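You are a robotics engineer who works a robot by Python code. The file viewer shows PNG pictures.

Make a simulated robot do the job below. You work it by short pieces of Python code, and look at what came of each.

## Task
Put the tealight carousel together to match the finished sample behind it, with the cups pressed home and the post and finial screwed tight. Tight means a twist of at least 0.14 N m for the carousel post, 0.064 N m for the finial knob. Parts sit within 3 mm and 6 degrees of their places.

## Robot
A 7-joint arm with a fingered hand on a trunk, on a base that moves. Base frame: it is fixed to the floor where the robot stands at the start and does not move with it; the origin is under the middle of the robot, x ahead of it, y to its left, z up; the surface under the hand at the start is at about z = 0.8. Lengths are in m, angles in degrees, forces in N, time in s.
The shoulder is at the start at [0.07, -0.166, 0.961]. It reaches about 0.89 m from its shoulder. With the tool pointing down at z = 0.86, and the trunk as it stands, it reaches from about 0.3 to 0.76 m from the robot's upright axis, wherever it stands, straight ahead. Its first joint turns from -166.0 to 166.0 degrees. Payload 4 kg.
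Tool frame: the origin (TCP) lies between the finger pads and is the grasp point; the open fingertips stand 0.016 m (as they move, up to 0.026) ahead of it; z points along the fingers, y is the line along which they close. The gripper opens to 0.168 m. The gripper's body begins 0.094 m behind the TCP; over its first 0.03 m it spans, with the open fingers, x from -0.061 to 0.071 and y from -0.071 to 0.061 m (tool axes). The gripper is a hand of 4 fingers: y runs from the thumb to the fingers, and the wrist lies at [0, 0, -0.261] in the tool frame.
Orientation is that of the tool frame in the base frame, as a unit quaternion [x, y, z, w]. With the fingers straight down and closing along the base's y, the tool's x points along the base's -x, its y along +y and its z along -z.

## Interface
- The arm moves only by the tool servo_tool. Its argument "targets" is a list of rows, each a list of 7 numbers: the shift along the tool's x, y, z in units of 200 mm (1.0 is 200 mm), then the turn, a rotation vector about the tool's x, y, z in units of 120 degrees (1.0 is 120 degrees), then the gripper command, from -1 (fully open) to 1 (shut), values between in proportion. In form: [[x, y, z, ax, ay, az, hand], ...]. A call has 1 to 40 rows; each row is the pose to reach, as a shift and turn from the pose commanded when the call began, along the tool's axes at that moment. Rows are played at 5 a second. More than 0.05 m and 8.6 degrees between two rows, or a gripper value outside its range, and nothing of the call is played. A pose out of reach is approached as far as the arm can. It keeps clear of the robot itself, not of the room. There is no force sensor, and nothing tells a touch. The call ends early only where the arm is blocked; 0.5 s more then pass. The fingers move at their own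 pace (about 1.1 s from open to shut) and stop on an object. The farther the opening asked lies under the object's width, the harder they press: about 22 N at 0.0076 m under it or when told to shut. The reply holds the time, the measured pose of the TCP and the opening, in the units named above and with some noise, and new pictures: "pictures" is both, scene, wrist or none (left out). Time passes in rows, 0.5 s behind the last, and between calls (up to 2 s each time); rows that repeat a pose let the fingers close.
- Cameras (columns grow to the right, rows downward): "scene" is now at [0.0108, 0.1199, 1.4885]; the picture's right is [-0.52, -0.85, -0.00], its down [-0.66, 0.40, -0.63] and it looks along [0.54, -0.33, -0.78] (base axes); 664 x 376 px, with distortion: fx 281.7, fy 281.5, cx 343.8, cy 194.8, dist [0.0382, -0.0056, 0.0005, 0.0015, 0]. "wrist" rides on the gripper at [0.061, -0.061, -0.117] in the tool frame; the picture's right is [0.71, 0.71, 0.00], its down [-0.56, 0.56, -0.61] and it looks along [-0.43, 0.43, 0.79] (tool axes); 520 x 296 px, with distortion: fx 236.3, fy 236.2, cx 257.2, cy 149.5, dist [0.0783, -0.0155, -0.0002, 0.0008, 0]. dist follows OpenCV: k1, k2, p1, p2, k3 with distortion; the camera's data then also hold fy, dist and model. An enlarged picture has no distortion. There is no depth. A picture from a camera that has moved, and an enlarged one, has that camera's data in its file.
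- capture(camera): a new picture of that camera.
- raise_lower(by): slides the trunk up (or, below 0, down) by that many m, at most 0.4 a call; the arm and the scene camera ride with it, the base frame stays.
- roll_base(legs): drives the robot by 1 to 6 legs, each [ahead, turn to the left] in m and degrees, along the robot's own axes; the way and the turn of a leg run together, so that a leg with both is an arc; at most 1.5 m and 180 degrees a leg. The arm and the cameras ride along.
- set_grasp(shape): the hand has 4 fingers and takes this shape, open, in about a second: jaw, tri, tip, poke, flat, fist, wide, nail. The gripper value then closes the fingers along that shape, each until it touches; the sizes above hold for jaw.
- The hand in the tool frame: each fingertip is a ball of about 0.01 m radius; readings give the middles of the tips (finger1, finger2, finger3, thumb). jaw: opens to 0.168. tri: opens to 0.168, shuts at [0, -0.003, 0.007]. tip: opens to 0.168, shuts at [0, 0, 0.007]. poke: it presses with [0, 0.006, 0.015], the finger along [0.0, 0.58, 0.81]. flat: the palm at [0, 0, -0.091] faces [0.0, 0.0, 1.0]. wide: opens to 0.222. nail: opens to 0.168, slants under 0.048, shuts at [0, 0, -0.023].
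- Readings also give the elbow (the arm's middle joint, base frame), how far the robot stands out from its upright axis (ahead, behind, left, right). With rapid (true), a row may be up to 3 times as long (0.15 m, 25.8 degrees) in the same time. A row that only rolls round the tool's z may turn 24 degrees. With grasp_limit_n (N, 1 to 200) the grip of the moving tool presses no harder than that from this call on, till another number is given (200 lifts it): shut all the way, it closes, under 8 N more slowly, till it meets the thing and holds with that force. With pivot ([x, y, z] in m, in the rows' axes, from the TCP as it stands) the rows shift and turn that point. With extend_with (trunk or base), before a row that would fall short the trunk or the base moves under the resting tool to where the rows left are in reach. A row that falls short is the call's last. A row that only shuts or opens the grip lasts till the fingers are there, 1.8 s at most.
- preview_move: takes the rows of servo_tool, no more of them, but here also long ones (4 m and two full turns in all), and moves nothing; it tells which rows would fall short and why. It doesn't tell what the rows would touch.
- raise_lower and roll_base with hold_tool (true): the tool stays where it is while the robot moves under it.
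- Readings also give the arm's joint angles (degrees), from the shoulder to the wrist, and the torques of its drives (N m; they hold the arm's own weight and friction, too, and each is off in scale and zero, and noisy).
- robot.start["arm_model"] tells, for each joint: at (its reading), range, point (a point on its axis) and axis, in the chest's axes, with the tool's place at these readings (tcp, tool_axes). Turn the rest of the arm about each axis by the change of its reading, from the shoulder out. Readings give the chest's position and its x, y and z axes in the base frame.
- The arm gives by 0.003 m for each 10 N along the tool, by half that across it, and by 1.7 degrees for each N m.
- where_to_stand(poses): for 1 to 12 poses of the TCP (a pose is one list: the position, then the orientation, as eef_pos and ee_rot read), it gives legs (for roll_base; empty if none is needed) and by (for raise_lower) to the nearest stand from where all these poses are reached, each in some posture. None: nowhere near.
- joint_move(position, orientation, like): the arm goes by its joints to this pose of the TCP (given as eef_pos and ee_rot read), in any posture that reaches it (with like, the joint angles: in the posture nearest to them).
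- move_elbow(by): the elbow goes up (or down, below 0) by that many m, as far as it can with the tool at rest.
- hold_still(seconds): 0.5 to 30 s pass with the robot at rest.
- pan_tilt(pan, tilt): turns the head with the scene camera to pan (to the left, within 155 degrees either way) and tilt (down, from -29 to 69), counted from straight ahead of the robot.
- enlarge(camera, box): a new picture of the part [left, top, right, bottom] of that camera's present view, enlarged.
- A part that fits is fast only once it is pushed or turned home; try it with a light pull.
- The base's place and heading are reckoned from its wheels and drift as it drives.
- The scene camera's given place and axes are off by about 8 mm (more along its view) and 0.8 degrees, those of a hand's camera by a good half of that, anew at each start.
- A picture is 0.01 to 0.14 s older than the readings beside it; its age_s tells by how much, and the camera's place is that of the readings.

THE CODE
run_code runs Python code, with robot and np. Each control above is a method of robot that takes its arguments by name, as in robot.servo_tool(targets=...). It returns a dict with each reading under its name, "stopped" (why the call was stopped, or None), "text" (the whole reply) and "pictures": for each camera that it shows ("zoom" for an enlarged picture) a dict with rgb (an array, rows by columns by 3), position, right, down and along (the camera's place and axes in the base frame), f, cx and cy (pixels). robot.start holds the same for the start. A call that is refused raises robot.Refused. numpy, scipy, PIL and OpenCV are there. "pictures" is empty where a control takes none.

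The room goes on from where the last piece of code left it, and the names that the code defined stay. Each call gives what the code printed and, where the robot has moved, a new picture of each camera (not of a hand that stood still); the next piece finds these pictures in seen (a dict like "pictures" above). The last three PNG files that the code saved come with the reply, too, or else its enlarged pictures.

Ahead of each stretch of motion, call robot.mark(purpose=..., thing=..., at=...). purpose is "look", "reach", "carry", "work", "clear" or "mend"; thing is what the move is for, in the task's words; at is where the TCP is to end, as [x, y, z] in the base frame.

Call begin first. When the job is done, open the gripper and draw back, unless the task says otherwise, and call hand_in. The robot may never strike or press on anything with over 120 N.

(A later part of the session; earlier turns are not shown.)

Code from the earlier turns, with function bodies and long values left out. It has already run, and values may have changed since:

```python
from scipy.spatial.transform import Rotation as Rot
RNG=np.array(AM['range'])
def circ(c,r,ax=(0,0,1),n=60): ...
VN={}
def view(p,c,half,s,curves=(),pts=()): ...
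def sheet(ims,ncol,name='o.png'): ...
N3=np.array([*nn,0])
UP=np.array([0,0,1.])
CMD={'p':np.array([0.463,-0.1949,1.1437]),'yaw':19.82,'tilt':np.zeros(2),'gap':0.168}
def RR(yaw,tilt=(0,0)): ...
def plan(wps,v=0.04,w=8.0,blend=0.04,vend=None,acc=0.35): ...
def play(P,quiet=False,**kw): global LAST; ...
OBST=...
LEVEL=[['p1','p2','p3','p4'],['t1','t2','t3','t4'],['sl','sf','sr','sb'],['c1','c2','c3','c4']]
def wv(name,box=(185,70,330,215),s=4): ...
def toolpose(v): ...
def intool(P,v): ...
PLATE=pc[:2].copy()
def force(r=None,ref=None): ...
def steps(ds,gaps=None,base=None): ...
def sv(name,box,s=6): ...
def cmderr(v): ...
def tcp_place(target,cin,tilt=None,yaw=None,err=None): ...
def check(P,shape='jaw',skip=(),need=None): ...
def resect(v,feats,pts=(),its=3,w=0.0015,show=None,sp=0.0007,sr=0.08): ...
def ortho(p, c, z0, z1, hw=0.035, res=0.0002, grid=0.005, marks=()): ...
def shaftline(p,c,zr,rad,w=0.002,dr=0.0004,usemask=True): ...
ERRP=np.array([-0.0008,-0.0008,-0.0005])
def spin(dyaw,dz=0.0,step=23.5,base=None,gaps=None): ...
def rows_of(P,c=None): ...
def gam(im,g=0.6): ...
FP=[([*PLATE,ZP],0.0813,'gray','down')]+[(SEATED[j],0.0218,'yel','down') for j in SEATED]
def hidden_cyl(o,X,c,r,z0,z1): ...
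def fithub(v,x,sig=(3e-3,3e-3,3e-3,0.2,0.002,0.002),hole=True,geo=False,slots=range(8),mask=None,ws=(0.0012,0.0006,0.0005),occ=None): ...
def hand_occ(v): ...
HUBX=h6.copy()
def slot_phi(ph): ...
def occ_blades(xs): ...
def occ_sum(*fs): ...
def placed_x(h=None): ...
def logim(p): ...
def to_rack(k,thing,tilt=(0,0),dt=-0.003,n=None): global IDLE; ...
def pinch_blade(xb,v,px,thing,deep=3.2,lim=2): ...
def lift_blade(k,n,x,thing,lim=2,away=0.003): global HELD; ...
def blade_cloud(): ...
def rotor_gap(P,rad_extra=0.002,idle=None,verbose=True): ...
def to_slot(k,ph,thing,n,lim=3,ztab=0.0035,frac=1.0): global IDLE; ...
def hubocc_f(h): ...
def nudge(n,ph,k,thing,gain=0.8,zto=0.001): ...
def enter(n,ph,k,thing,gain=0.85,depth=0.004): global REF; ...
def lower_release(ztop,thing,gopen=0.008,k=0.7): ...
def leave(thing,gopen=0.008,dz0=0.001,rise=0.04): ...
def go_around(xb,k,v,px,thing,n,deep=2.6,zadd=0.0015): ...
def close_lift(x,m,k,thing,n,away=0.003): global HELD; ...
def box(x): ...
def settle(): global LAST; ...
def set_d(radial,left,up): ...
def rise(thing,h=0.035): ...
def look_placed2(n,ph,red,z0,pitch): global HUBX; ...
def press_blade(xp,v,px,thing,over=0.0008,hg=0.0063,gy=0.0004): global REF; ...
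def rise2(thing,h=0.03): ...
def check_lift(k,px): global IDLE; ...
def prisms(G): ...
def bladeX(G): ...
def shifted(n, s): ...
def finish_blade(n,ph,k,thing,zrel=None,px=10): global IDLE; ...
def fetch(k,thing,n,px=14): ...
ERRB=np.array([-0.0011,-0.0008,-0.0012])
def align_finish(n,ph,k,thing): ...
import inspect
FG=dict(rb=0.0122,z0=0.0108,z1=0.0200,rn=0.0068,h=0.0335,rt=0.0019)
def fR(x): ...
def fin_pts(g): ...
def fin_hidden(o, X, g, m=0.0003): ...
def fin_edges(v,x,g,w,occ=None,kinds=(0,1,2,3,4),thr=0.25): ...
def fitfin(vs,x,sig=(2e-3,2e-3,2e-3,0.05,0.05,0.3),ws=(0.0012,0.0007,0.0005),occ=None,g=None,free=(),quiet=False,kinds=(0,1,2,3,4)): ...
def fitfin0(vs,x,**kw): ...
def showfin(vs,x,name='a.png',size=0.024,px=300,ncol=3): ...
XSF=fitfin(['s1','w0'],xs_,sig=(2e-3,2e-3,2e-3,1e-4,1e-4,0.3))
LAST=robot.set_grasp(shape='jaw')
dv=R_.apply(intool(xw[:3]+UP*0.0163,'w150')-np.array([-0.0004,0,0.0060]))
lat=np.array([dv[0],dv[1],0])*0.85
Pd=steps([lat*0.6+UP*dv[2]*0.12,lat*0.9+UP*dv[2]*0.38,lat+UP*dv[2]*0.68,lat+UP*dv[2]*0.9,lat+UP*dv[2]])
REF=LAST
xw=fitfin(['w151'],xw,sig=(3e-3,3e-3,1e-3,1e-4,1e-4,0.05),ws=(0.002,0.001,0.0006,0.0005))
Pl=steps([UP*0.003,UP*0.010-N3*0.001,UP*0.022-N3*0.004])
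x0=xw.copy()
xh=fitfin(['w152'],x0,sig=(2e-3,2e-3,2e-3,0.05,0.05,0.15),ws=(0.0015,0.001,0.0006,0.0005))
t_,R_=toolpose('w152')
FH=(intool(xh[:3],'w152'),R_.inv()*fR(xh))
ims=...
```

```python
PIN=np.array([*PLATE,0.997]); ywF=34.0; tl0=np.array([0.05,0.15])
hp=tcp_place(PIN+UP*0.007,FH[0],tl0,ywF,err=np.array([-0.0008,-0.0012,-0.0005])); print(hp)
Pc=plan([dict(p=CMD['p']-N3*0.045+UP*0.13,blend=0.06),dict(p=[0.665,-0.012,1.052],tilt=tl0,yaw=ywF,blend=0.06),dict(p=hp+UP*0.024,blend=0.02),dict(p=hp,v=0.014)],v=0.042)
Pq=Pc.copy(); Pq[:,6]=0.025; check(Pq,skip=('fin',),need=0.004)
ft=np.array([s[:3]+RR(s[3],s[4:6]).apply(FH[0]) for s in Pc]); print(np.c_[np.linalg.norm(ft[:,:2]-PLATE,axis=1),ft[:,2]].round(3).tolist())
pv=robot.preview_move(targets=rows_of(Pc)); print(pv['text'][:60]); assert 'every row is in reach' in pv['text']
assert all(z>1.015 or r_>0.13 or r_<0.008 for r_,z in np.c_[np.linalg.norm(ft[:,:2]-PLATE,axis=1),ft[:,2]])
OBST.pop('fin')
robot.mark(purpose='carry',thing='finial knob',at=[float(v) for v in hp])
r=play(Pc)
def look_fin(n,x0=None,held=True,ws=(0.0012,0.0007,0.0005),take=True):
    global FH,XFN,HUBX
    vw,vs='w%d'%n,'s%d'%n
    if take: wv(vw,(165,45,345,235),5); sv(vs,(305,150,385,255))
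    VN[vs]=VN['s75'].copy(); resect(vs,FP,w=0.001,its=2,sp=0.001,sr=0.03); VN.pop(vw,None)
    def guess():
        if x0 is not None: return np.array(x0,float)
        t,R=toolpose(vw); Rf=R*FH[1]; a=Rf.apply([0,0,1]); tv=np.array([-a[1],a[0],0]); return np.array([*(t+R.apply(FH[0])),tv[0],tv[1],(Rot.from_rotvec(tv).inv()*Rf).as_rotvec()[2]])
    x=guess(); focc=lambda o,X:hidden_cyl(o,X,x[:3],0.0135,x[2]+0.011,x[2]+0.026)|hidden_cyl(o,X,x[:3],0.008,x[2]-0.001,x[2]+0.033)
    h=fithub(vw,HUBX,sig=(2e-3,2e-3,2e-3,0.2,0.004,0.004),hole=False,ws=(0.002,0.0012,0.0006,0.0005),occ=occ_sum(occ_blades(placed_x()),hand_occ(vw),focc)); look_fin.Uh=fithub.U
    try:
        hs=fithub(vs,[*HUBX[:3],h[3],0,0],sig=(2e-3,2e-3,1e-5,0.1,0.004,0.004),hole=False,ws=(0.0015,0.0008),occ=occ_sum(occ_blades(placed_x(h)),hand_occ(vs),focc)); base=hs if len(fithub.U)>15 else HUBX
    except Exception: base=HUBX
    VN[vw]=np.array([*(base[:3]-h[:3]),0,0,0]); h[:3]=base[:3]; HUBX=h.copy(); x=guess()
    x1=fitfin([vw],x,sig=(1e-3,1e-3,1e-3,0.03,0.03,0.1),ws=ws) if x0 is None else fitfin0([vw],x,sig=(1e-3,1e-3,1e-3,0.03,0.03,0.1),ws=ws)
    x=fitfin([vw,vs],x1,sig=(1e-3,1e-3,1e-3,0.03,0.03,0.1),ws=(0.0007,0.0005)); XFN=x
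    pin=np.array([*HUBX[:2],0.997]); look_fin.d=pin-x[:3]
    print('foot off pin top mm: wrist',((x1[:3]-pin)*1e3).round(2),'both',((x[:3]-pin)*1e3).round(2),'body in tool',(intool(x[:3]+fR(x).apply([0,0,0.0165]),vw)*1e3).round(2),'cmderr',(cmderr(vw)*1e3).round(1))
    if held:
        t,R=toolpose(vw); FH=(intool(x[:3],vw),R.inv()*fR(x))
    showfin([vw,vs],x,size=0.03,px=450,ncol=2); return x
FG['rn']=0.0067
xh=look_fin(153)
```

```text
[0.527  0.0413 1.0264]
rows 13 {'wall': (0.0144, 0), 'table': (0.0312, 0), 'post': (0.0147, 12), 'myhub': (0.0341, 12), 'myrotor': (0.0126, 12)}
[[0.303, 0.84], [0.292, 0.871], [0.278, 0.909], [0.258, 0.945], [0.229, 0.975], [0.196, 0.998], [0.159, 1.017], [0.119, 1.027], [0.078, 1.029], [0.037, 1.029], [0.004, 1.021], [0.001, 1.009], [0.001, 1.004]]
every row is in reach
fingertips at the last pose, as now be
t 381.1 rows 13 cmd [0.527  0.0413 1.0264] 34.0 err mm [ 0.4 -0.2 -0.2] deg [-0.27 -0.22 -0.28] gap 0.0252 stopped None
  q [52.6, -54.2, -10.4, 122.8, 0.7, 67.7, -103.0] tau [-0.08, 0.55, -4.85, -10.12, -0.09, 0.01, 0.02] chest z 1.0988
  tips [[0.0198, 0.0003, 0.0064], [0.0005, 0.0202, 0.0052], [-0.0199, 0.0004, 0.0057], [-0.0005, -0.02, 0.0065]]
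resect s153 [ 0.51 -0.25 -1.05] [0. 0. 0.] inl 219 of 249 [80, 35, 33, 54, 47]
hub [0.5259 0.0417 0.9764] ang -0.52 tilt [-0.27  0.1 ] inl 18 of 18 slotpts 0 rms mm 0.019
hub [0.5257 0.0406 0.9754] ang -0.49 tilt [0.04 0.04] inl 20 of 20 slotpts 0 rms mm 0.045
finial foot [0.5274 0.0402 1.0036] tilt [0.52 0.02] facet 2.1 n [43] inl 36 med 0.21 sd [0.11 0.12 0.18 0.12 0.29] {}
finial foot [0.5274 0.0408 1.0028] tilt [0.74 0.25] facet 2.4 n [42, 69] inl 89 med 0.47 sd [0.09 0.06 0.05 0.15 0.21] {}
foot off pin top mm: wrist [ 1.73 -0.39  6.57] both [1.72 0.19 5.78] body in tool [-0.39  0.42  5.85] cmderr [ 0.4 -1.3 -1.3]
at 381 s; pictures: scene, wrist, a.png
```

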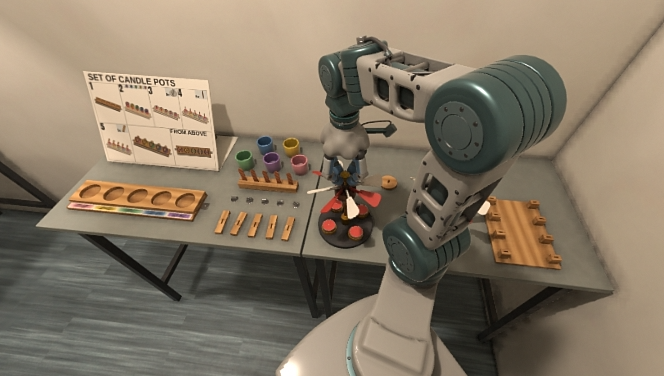

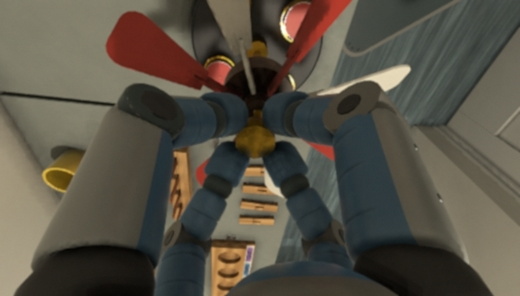

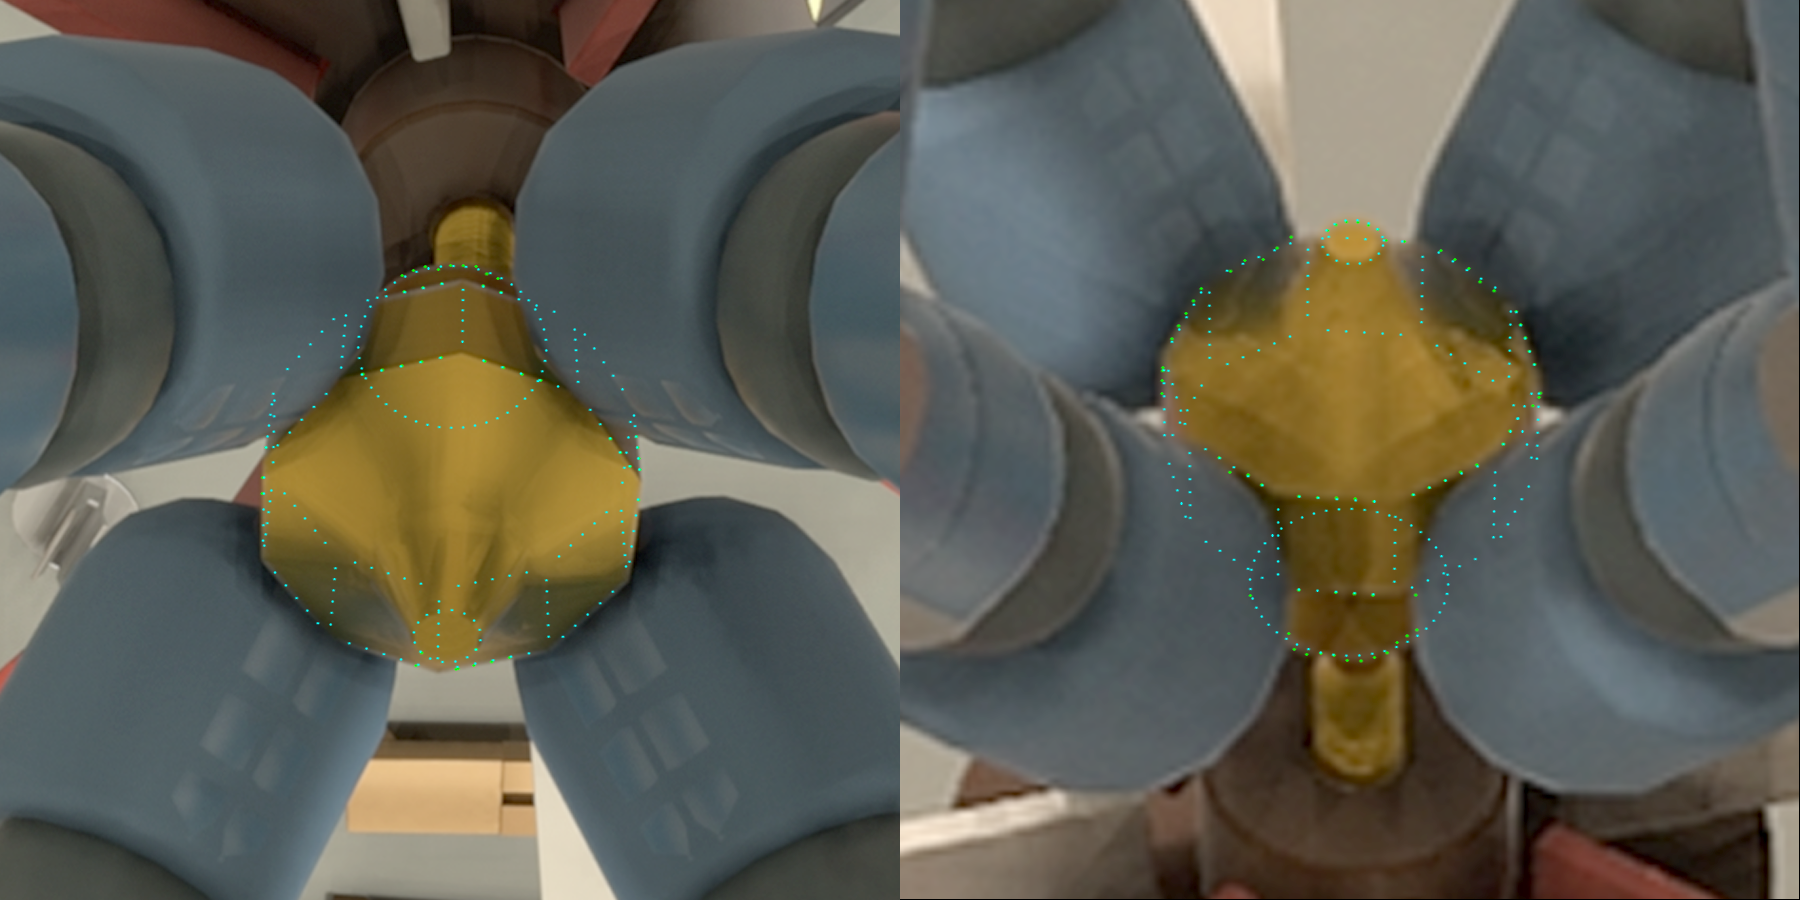

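```python
def pin_xy(n,zr=(0.989,0.990,0.991,0.992)):
    A=[];b=[]
    for v in('w%d'%n,'s%d'%n):
        o,e,c=shaftline(v,HUBX[:2],zr,0.003,w=0.0012,dr=0.0003,usemask=False); print(v,(o[:,1]*1e3).round(2),(o[:,2]*1e3).round(2),o[:,3].round(1),e.round(2))
        A.append(e[:2]); b.append(np.median(o[:,1]))
    return HUBX[:2]+np.linalg.solve(A,b)
pxy=pin_xy(153); print(pxy, 'foot off', (XFN[:2]-pxy)*1e3)
sheet([gam(ortho(v,pxy,0.98,1.02,0.015,0.00005),0.65) for v in('w153','s153')],2,'a.png')
```

```text
w153 [-0.05 -0.05  0.15  0.15] [3.  3.  2.8 2.8] [30.5 29.5 27.1 19.7] [ 0.98 -0.19  0.  ]
s153 [0.05 0.05 0.05 0.05] [3. 3. 3. 3.] [29.4 26.9 24.4 23.8] [-0.19 -0.98  0.  ]
[0.5257 0.0405] foot off [1.6803 0.2455]
at 381 s; pictures: a.png
```

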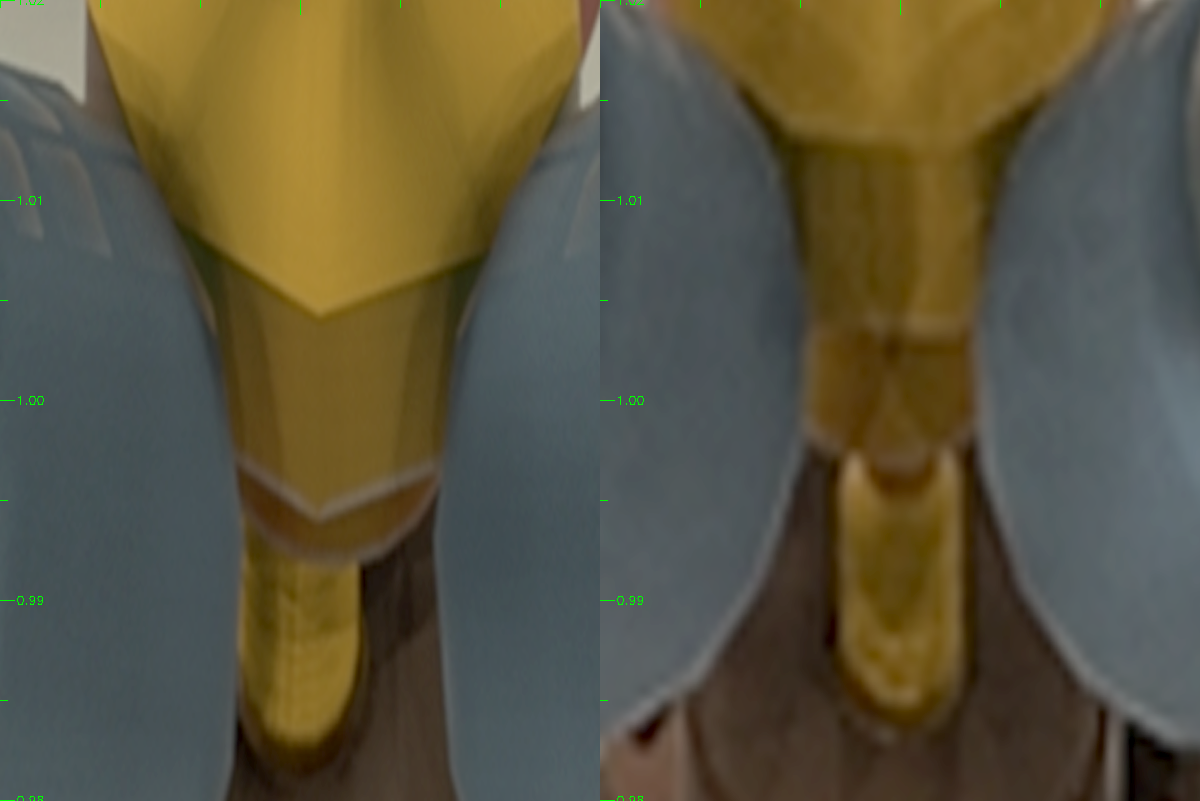

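```python
dd=np.array([*(pxy-XFN[:2]),0])*0.8
Pn=steps([dd*0.7-UP*0.002,dd-UP*0.0042])
robot.mark(purpose='carry',thing='finial knob',at=[float(v) for v in Pn[-1][:3]])
play(Pn); xh=look_fin(154); pxy=pin_xy(154,(0.9885,0.989,0.9895)); print(pxy,'foot off',(XFN[:2]-pxy)*1e3)
```

```text
t 381.8 rows 2 cmd [0.5256 0.0411 1.0222] 34.0 err mm [ 0.1 -2.1 -2. ] deg [-0.27 -0.22 -0.17] gap 0.0252 stopped None
  q [52.8, -54.3, -10.5, 123.8, 0.6, 66.8, -103.0] tau [0.2, 0.1, -5.44, -9.39, -0.06, -0.03, 0.02] chest z 1.0988
  tips [[0.0198, 0.0003, 0.0064], [0.0005, 0.0202, 0.0052], [-0.0199, 0.0004, 0.0057], [-0.0005, -0.02, 0.0065]]
resect s154 [ 0.53 -0.2  -1.03] [-0.  0.  0.] inl 221 of 250 [80, 36, 33, 54, 47]
hub [0.5259 0.0412 0.976 ] ang -1.53 tilt [-0.25  0.11] inl 16 of 16 slotpts 0 rms mm 0.014
hub [0.5257 0.0406 0.9754] ang -1.48 tilt [0.12 0.01] inl 17 of 20 slotpts 0 rms mm 0.072
finial foot [0.5255 0.0391 0.9989] tilt [0.36 0.65] facet 3.0 n [41] inl 31 med 0.39 sd [0.12 0.15 0.22 0.14 0.3 ] {}
finial foot [0.5256 0.0395 0.9983] tilt [0.41 0.59] facet 2.5 n [38, 77] inl 87 med 0.58 sd [0.09 0.06 0.05 0.15 0.23] {}
foot off pin top mm: wrist [-0.24 -1.54  1.92] both [-0.16 -1.16  1.31] body in tool [-0.18  0.23  5.5 ] cmderr [ 0.1 -2.  -1.9]
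w154 [0.45 0.45 0.45] [2.85 2.8  2.8 ] [7.7 8.9 8.6] [ 0.98 -0.21  0.  ]
s154 [0.1 0.1 0.1] [3. 3. 3.] [21.8 22.6 21.8] [-0.19 -0.98  0.  ]
[0.5262 0.0405] foot off [-0.5808 -0.976 ]
at 382 s; pictures: scene, wrist, a.png
```

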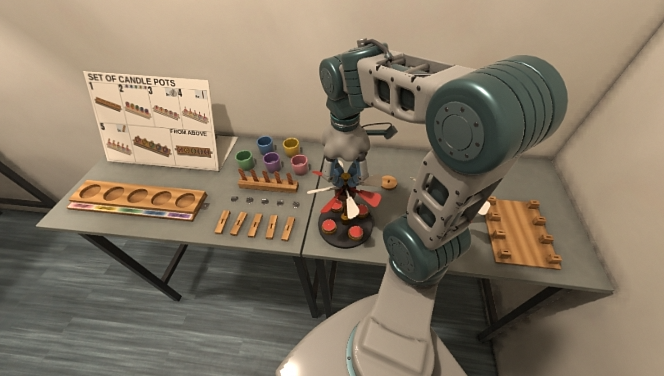

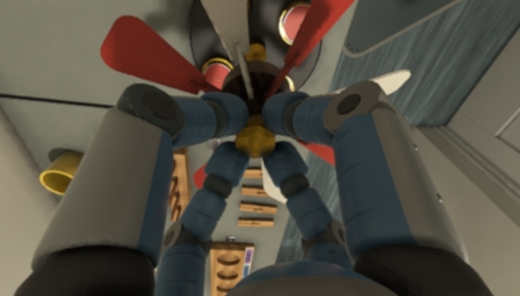

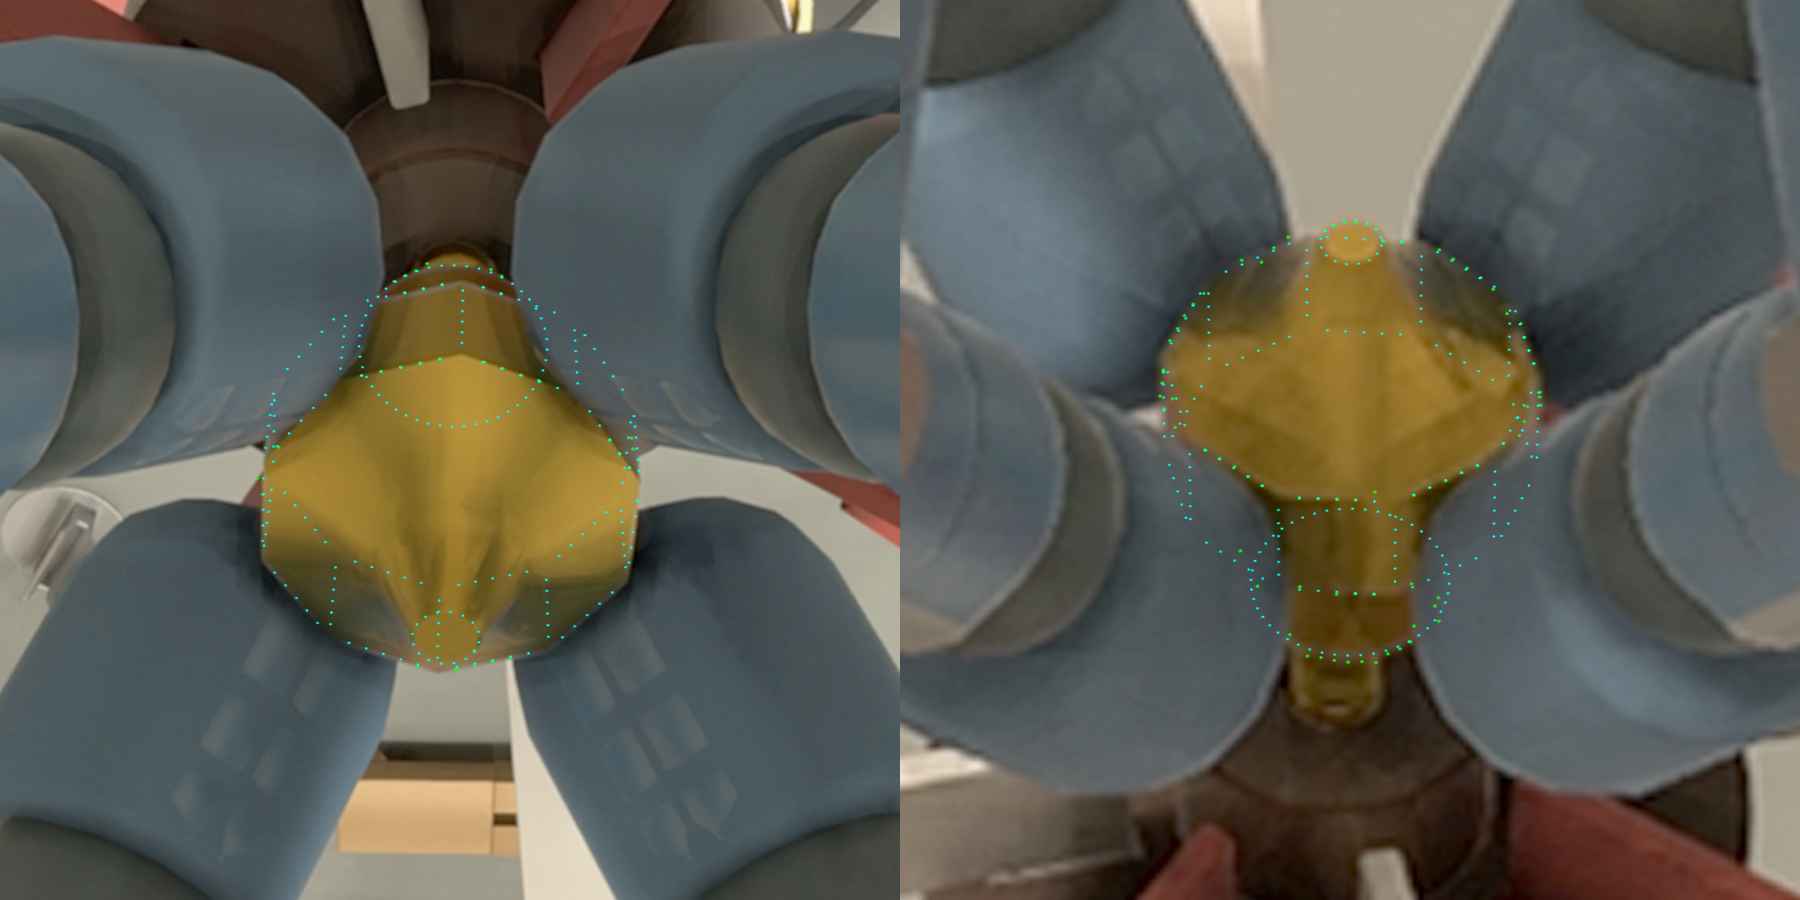

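```python
REF=LAST; dd=np.array([0.00015,0.0009,0])
Pn=steps([dd,dd-UP*0.0015,dd-UP*0.0032])
robot.mark(purpose='carry',thing='finial knob',at=[float(v) for v in Pn[-1][:3]])
play(Pn); print('force',force(ref=REF)); xh=look_fin(155)
```

```text
t 382.7 rows 3 cmd [0.5258 0.042  1.019 ] 34.0 err mm [-0.4 -0.5 -0. ] deg [-0.27 -0.22 -0.17] gap 0.0253 stopped None
  q [52.7, -54.4, -10.5, 124.1, 0.6, 66.3, -102.7] tau [-0.09, -0.14, -4.64, -9.37, 0.02, -0.04, 0.05] chest z 1.0988
  tips [[0.0198, 0.0003, 0.0064], [0.0005, 0.0202, 0.0052], [-0.0199, 0.0004, 0.0057], [-0.0005, -0.02, 0.0065]]
force [-0.8 -0.8  2.3]
resect s155 [ 0.5  -0.21 -1.06] [-0.    0.    0.01] inl 222 of 250 [79, 36, 33, 54, 48]
hub [0.5263 0.0414 0.9766] ang 9.21 tilt [-0.25  0.12] inl 17 of 18 slotpts 3 rms mm 0.017
hub [0.5257 0.0406 0.9754] ang 11.48 tilt [0.02 0.04] inl 15 of 16 slotpts 0 rms mm 0.032
finial foot [0.525  0.0406 0.9971] tilt [0.58 0.51] facet 2.8 n [43] inl 37 med 0.29 sd [0.13 0.15 0.2  0.16 0.33] {}
finial foot [0.5251 0.0411 0.9965] tilt [0.8  0.52] facet 2.8 n [42, 75] inl 94 med 0.47 sd [0.09 0.06 0.05 0.15 0.23] {}
foot off pin top mm: wrist [-0.69 -0.03  0.07] both [-0.66  0.41 -0.5 ] body in tool [-0.17  0.3   5.56] cmderr [-0.5 -1.5 -0.5]
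at 383 s; pictures: scene, wrist, a.png
```

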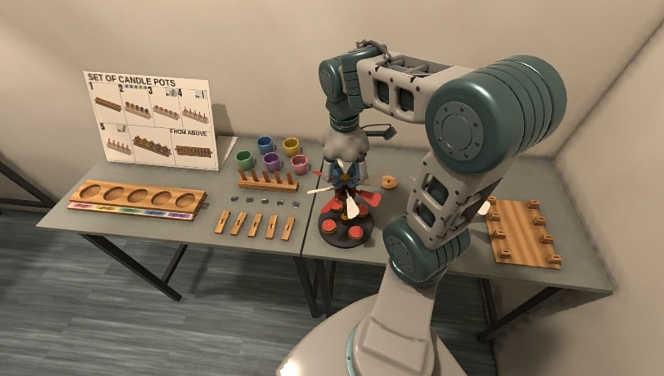

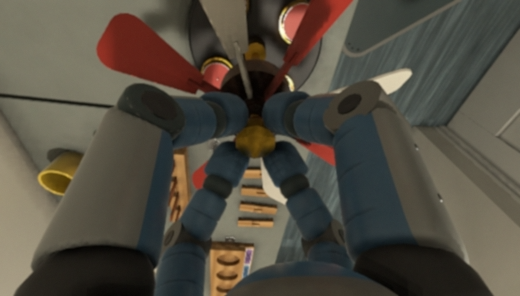

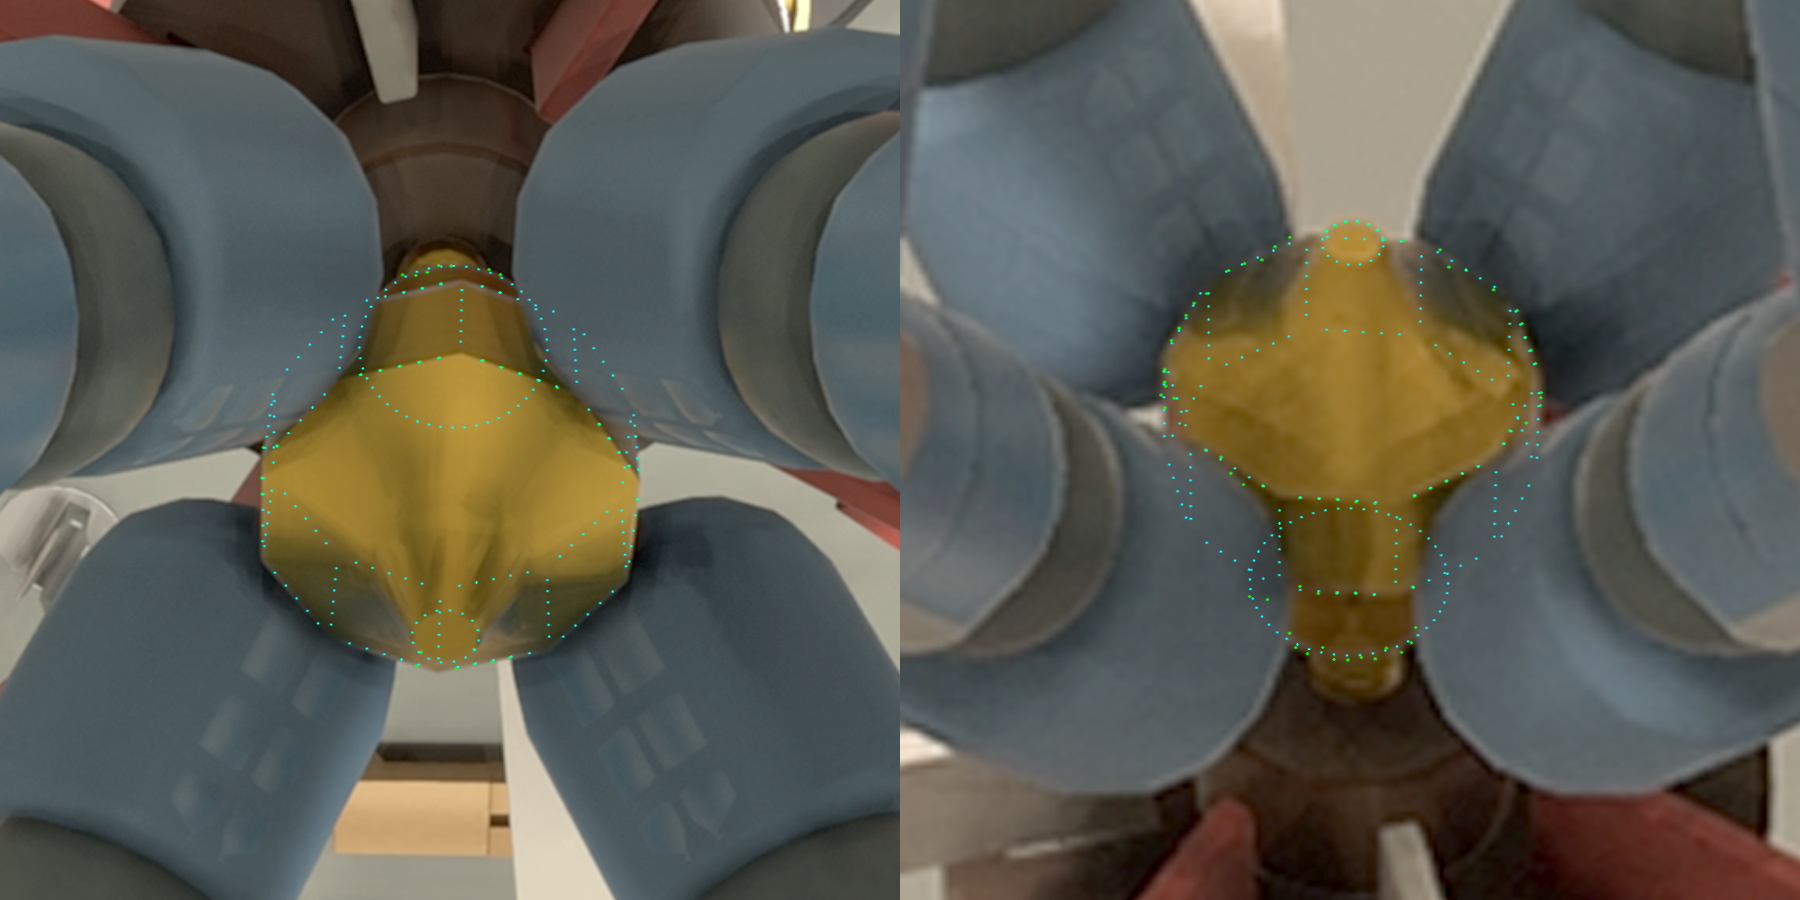

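```python
HUBX[3]=np.radians(2.6)
src=inspect.getsource(look_fin).replace("sig=(2e-3,2e-3,2e-3,0.2,0.004,0.004)","sig=(2e-3,2e-3,2e-3,1e-4,0.004,0.004)").replace("sig=(2e-3,2e-3,1e-5,0.1,0.004,0.004)","sig=(2e-3,2e-3,1e-5,1e-4,0.004,0.004)"); exec(src)
dd=np.array([0.0005,-0.0002,0])
Pn=steps([dd-UP*0.0006,dd-UP*0.002])
robot.mark(purpose='carry',thing='finial knob',at=[float(v) for v in Pn[-1][:3]])
play(Pn); print('force',force(ref=REF)); xh=look_fin(156)
```

```text
t 383.6 rows 2 cmd [0.5263 0.0418 1.017 ] 34.0 err mm [ 0.3 -1.8 -0.1] deg [-0.27 -0.22 -0.17] gap 0.0253 stopped None
  q [52.7, -54.4, -10.2, 124.3, 0.6, 65.9, -102.8] tau [-0.12, 0.22, -4.79, -9.16, 0.01, -0.06, -0.01] chest z 1.0988
  tips [[0.0198, 0.0003, 0.0064], [0.0005, 0.0202, 0.0052], [-0.0201, -0.0004, 0.005], [-0.0005, -0.02, 0.0065]]
force [-0.7 -0.4  2.3]
resect s156 [ 0.55 -0.25 -1.01] [0.   0.   0.01] inl 218 of 248 [78, 36, 33, 54, 47]
hub [0.5263 0.0409 0.976 ] ang 2.6 tilt [-0.23  0.09] inl 16 of 17 slotpts 0 rms mm 0.013
hub [0.5257 0.0406 0.9754] ang 2.6 tilt [ 0.11 -0.01] inl 19 of 19 slotpts 0 rms mm 0.032
finial foot [0.5254 0.0403 0.9953] tilt [0.33 0.62] facet 2.8 n [45] inl 40 med 0.3 sd [0.09 0.12 0.19 0.12 0.24] {}
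finial foot [0.5255 0.0407 0.9945] tilt [0.25 0.59] facet 2.8 n [44, 80] inl 93 med 0.46 sd [0.07 0.04 0.05 0.1  0.18] {}
foot off pin top mm: wrist [-0.26 -0.31 -1.73] both [-0.2   0.12 -2.5 ] body in tool [-0.11  0.27  5.56] cmderr [-0.5 -1.4 -0.5]
at 384 s; pictures: scene, wrist, a.png
```

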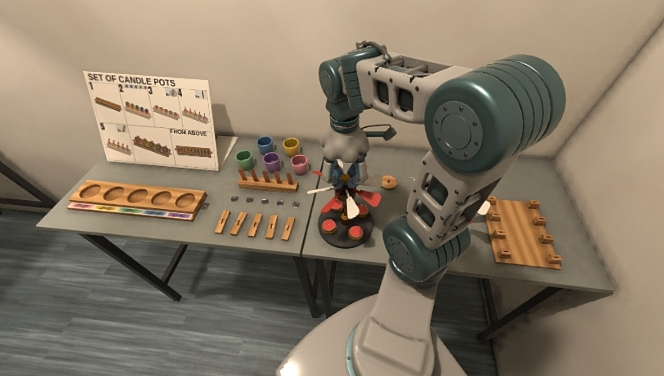

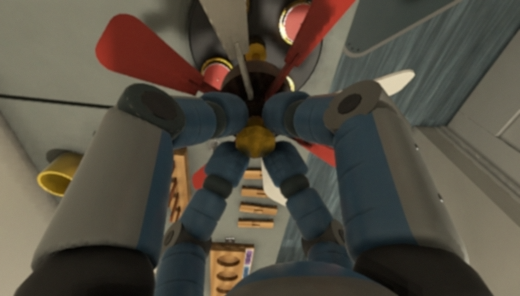

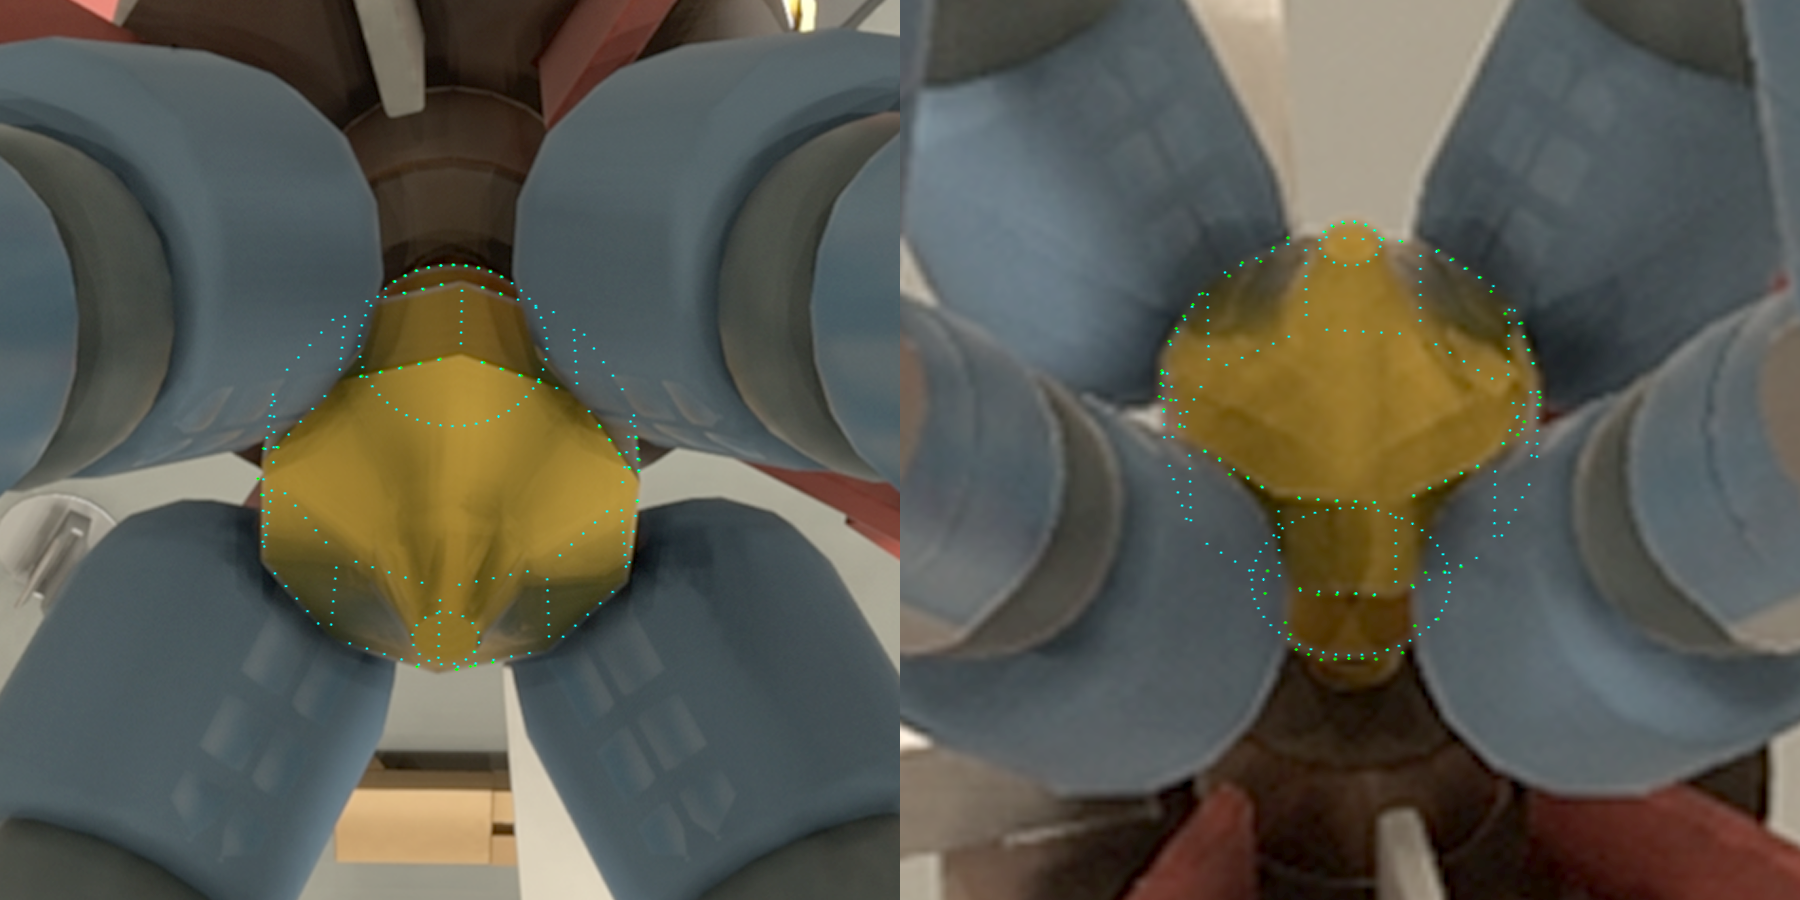

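```python
REF=LAST
Pn=steps([-0.0013,-0.0025])
robot.mark(purpose='carry',thing='finial knob',at=[float(v) for v in Pn[-1][:3]])
play(Pn); print('force',force(ref=REF)); xh=look_fin(157)
```

```text
t 384.6 rows 2 cmd [0.5263 0.0418 1.0145] 34.0 err mm [-0.6  0.1 -0.5] deg [-0.38 -0.25 -0.17] gap 0.0254 stopped None
  q [52.7, -54.4, -10.0, 124.7, 0.7, 65.4, -102.8] tau [-0.18, -0.05, -5.52, -9.84, 0.04, 0.03, 0.01] chest z 1.0987
  tips [[0.0198, 0.0003, 0.0064], [0.0005, 0.0202, 0.0052], [-0.0201, -0.0004, 0.005], [-0.0005, -0.02, 0.0065]]
force [ 0.5 -0.3 -2.9]
resect s157 [ 0.54 -0.24 -1.  ] [0. 0. 0.] inl 220 of 248 [79, 35, 33, 54, 47]
hub [0.526  0.0415 0.9761] ang 2.6 tilt [-0.23  0.04] inl 16 of 16 slotpts 0 rms mm 0.021
hub [0.5257 0.0406 0.9754] ang 2.6 tilt [0.08 0.02] inl 17 of 17 slotpts 0 rms mm 0.039
finial foot [0.5255 0.0398 0.9926] tilt [-0.47  0.11] facet 2.8 n [46] inl 42 med 0.32 sd [0.08 0.11 0.18 0.11 0.23] {}
finial foot [0.5256 0.0403 0.9918] tilt [-0.62  0.02] facet 2.6 n [47, 80] inl 92 med 0.6 sd [0.07 0.04 0.05 0.11 0.19] {}
foot off pin top mm: wrist [-0.24 -0.8  -4.38] both [-0.15 -0.33 -5.24] body in tool [-0.03  0.33  5.6 ] cmderr [-0.6 -1.6 -0.7]
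at 385 s; pictures: scene, wrist, a.png
```

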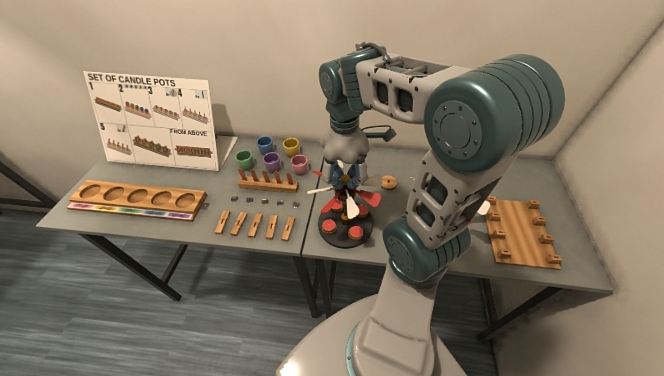

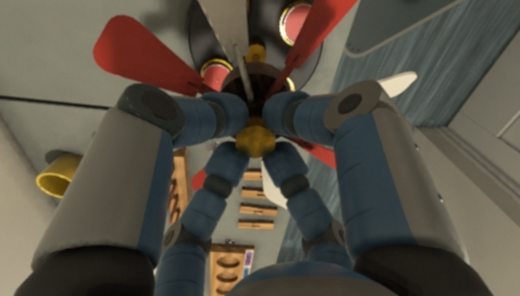

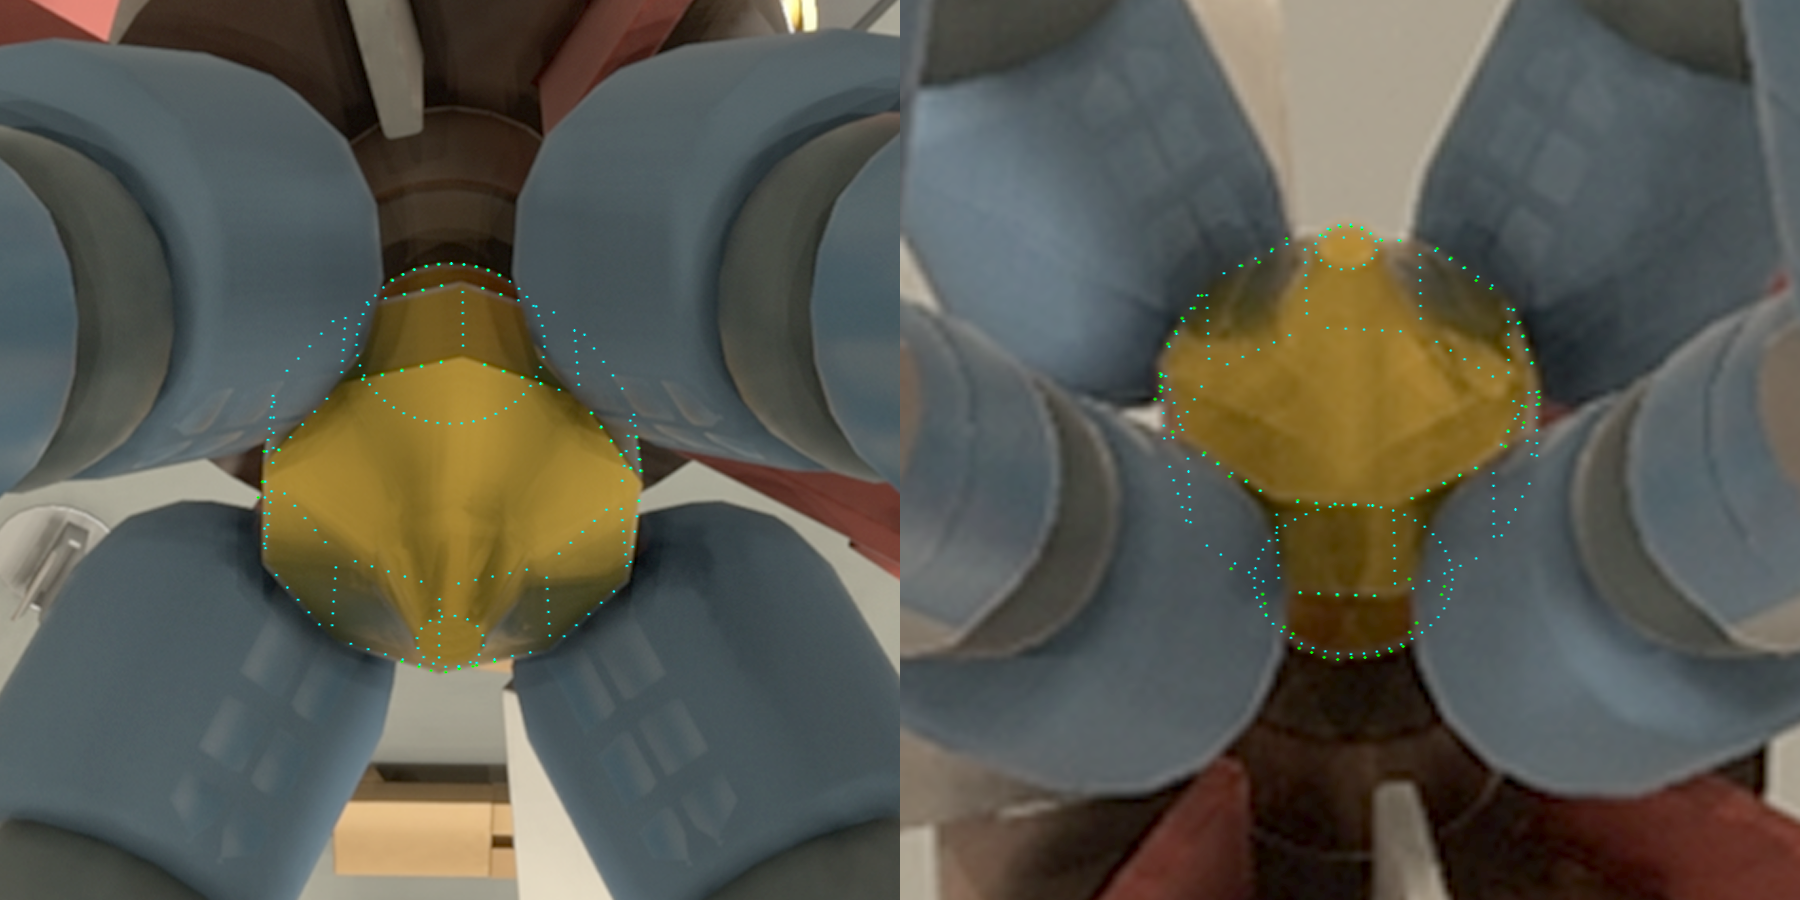

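```python
print(RNG[6])
Pn=spin(-180,-0.0009)
robot.mark(purpose='work',thing='finial knob (screw on)',at=[float(v) for v in Pn[-1][:3]])
play(Pn); print('force',force(ref=REF)); xh=look_fin(158)
```

```text
[-172.  172.]
t 386.9 rows 9 cmd [0.5263 0.0418 1.0136] -146.0 err mm [-0.2 -1.5  0.7] deg [ 0.03 -0.01 -0.03] gap 0.0256 stopped None
  q [28.8, -16.6, -18.9, 132.8, -0.5, 66.3, 64.0] tau [-0.09, -0.44, -3.6, -9.88, 0.1, -0.12, -0.04] chest z 1.0988
  tips [[0.0198, 0.0003, 0.0064], [0.0005, 0.0202, 0.0052], [-0.0201, -0.0004, 0.005], [-0.0005, -0.02, 0.0065]]
force [-2.2 -0.7  2.6]
resect s158 [ 0.78 -0.29 -1.34] [-0.01  0.    0.02] inl 150 of 186 [51, 36, 20, 31, 48]
hub [0.5262 0.0403 0.9761] ang 2.6 tilt [-0.24  0.06] inl 17 of 17 slotpts 0 rms mm 0.019
hub [0.5258 0.0406 0.9754] ang 2.6 tilt [0.05 0.  ] inl 18 of 18 slotpts 0 rms mm 0.02
finial foot [0.526  0.0418 0.993 ] tilt [ 0.39 -0.16] facet -177.0 n [46] inl 41 med 0.4 sd [0.11 0.12 0.2  0.12 0.28] {}
finial foot [0.526  0.0418 0.993 ] tilt [ 0.44 -0.1 ] facet -177.2 n [46, 47] inl 54 med 0.85 sd [0.1  0.06 0.08 0.12 0.26] {}
foot off pin top mm: wrist [ 0.18  1.18 -3.96] both [ 0.15  1.15 -4.02] body in tool [ 0.45 -0.42  4.12] cmderr [-0.5 -0.7 -0. ]
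at 387 s; pictures: scene, wrist, a.png
```

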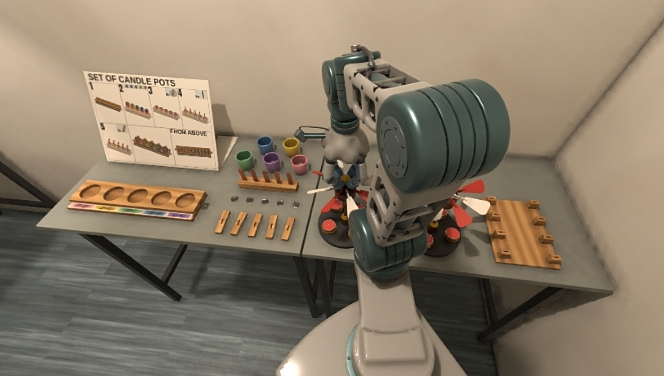

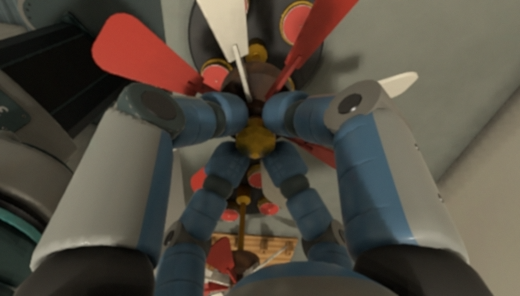

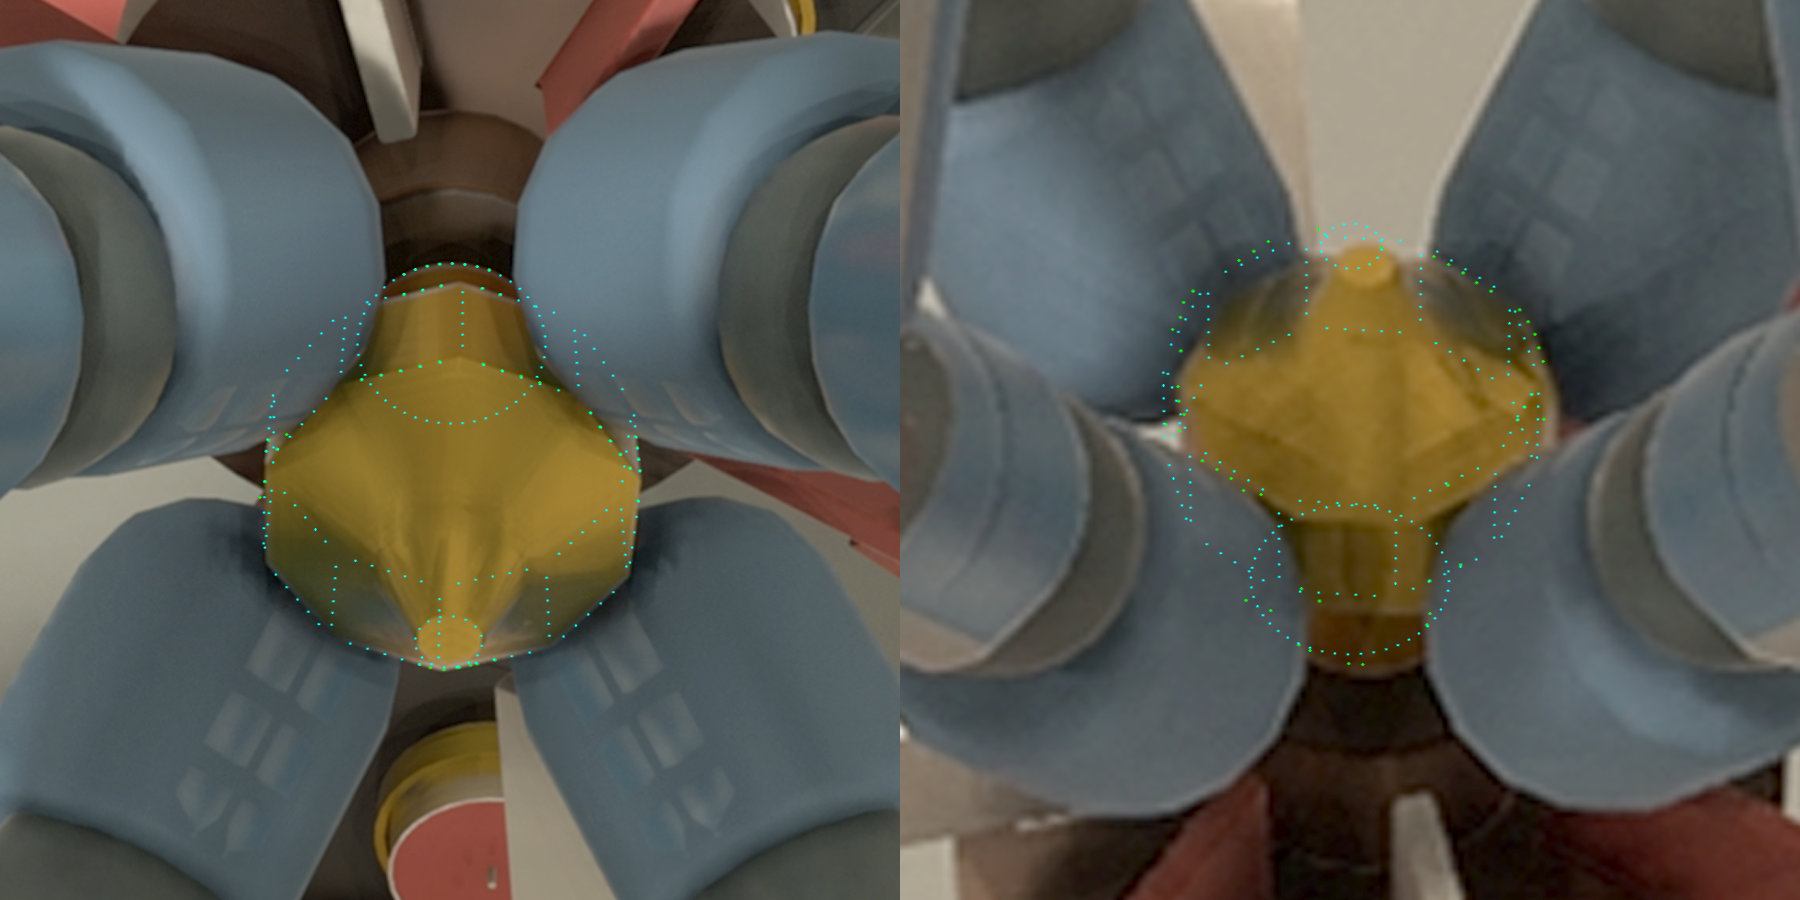

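```python
def fin_z(vs,z0,fa,quiet=False):
    best=None
    for dz in(-0.0012,-0.0006,0,0.0006,0.0012):
        x=fitfin([vs],[0.5257,0.0405,z0+dz,0,0,fa],sig=(3e-5,3e-4,2e-3,1e-4,1e-4,0.1),ws=(0.0008,0.0008),quiet=True)
        if best is None or fitfin.inl>best[0]: best=(fitfin.inl,x,fitfin.E)
    fitfin.E=best[2]; x=best[1]
    if not quiet: print(vs,'foot',x[:3].round(5),'facet',np.degrees(x[5]).round(1),'inl',best[0],'to go mm',round((x[2]-XSF[2])*1e3,2))
    return x
a_=fin_z('s157',0.9918,np.radians(2.6)); b_=fin_z('s158',0.9913,np.radians(2.6)); showfin(['s158'],b_,size=0.025,px=400,ncol=1)
```

```text
s157 foot [0.5257 0.0404 0.9915] facet 2.1 inl 62 to go mm 2.67
s158 foot [0.5257 0.0406 0.9911] facet 1.6 inl 61 to go mm 2.27
at 387 s; pictures: a.png
```

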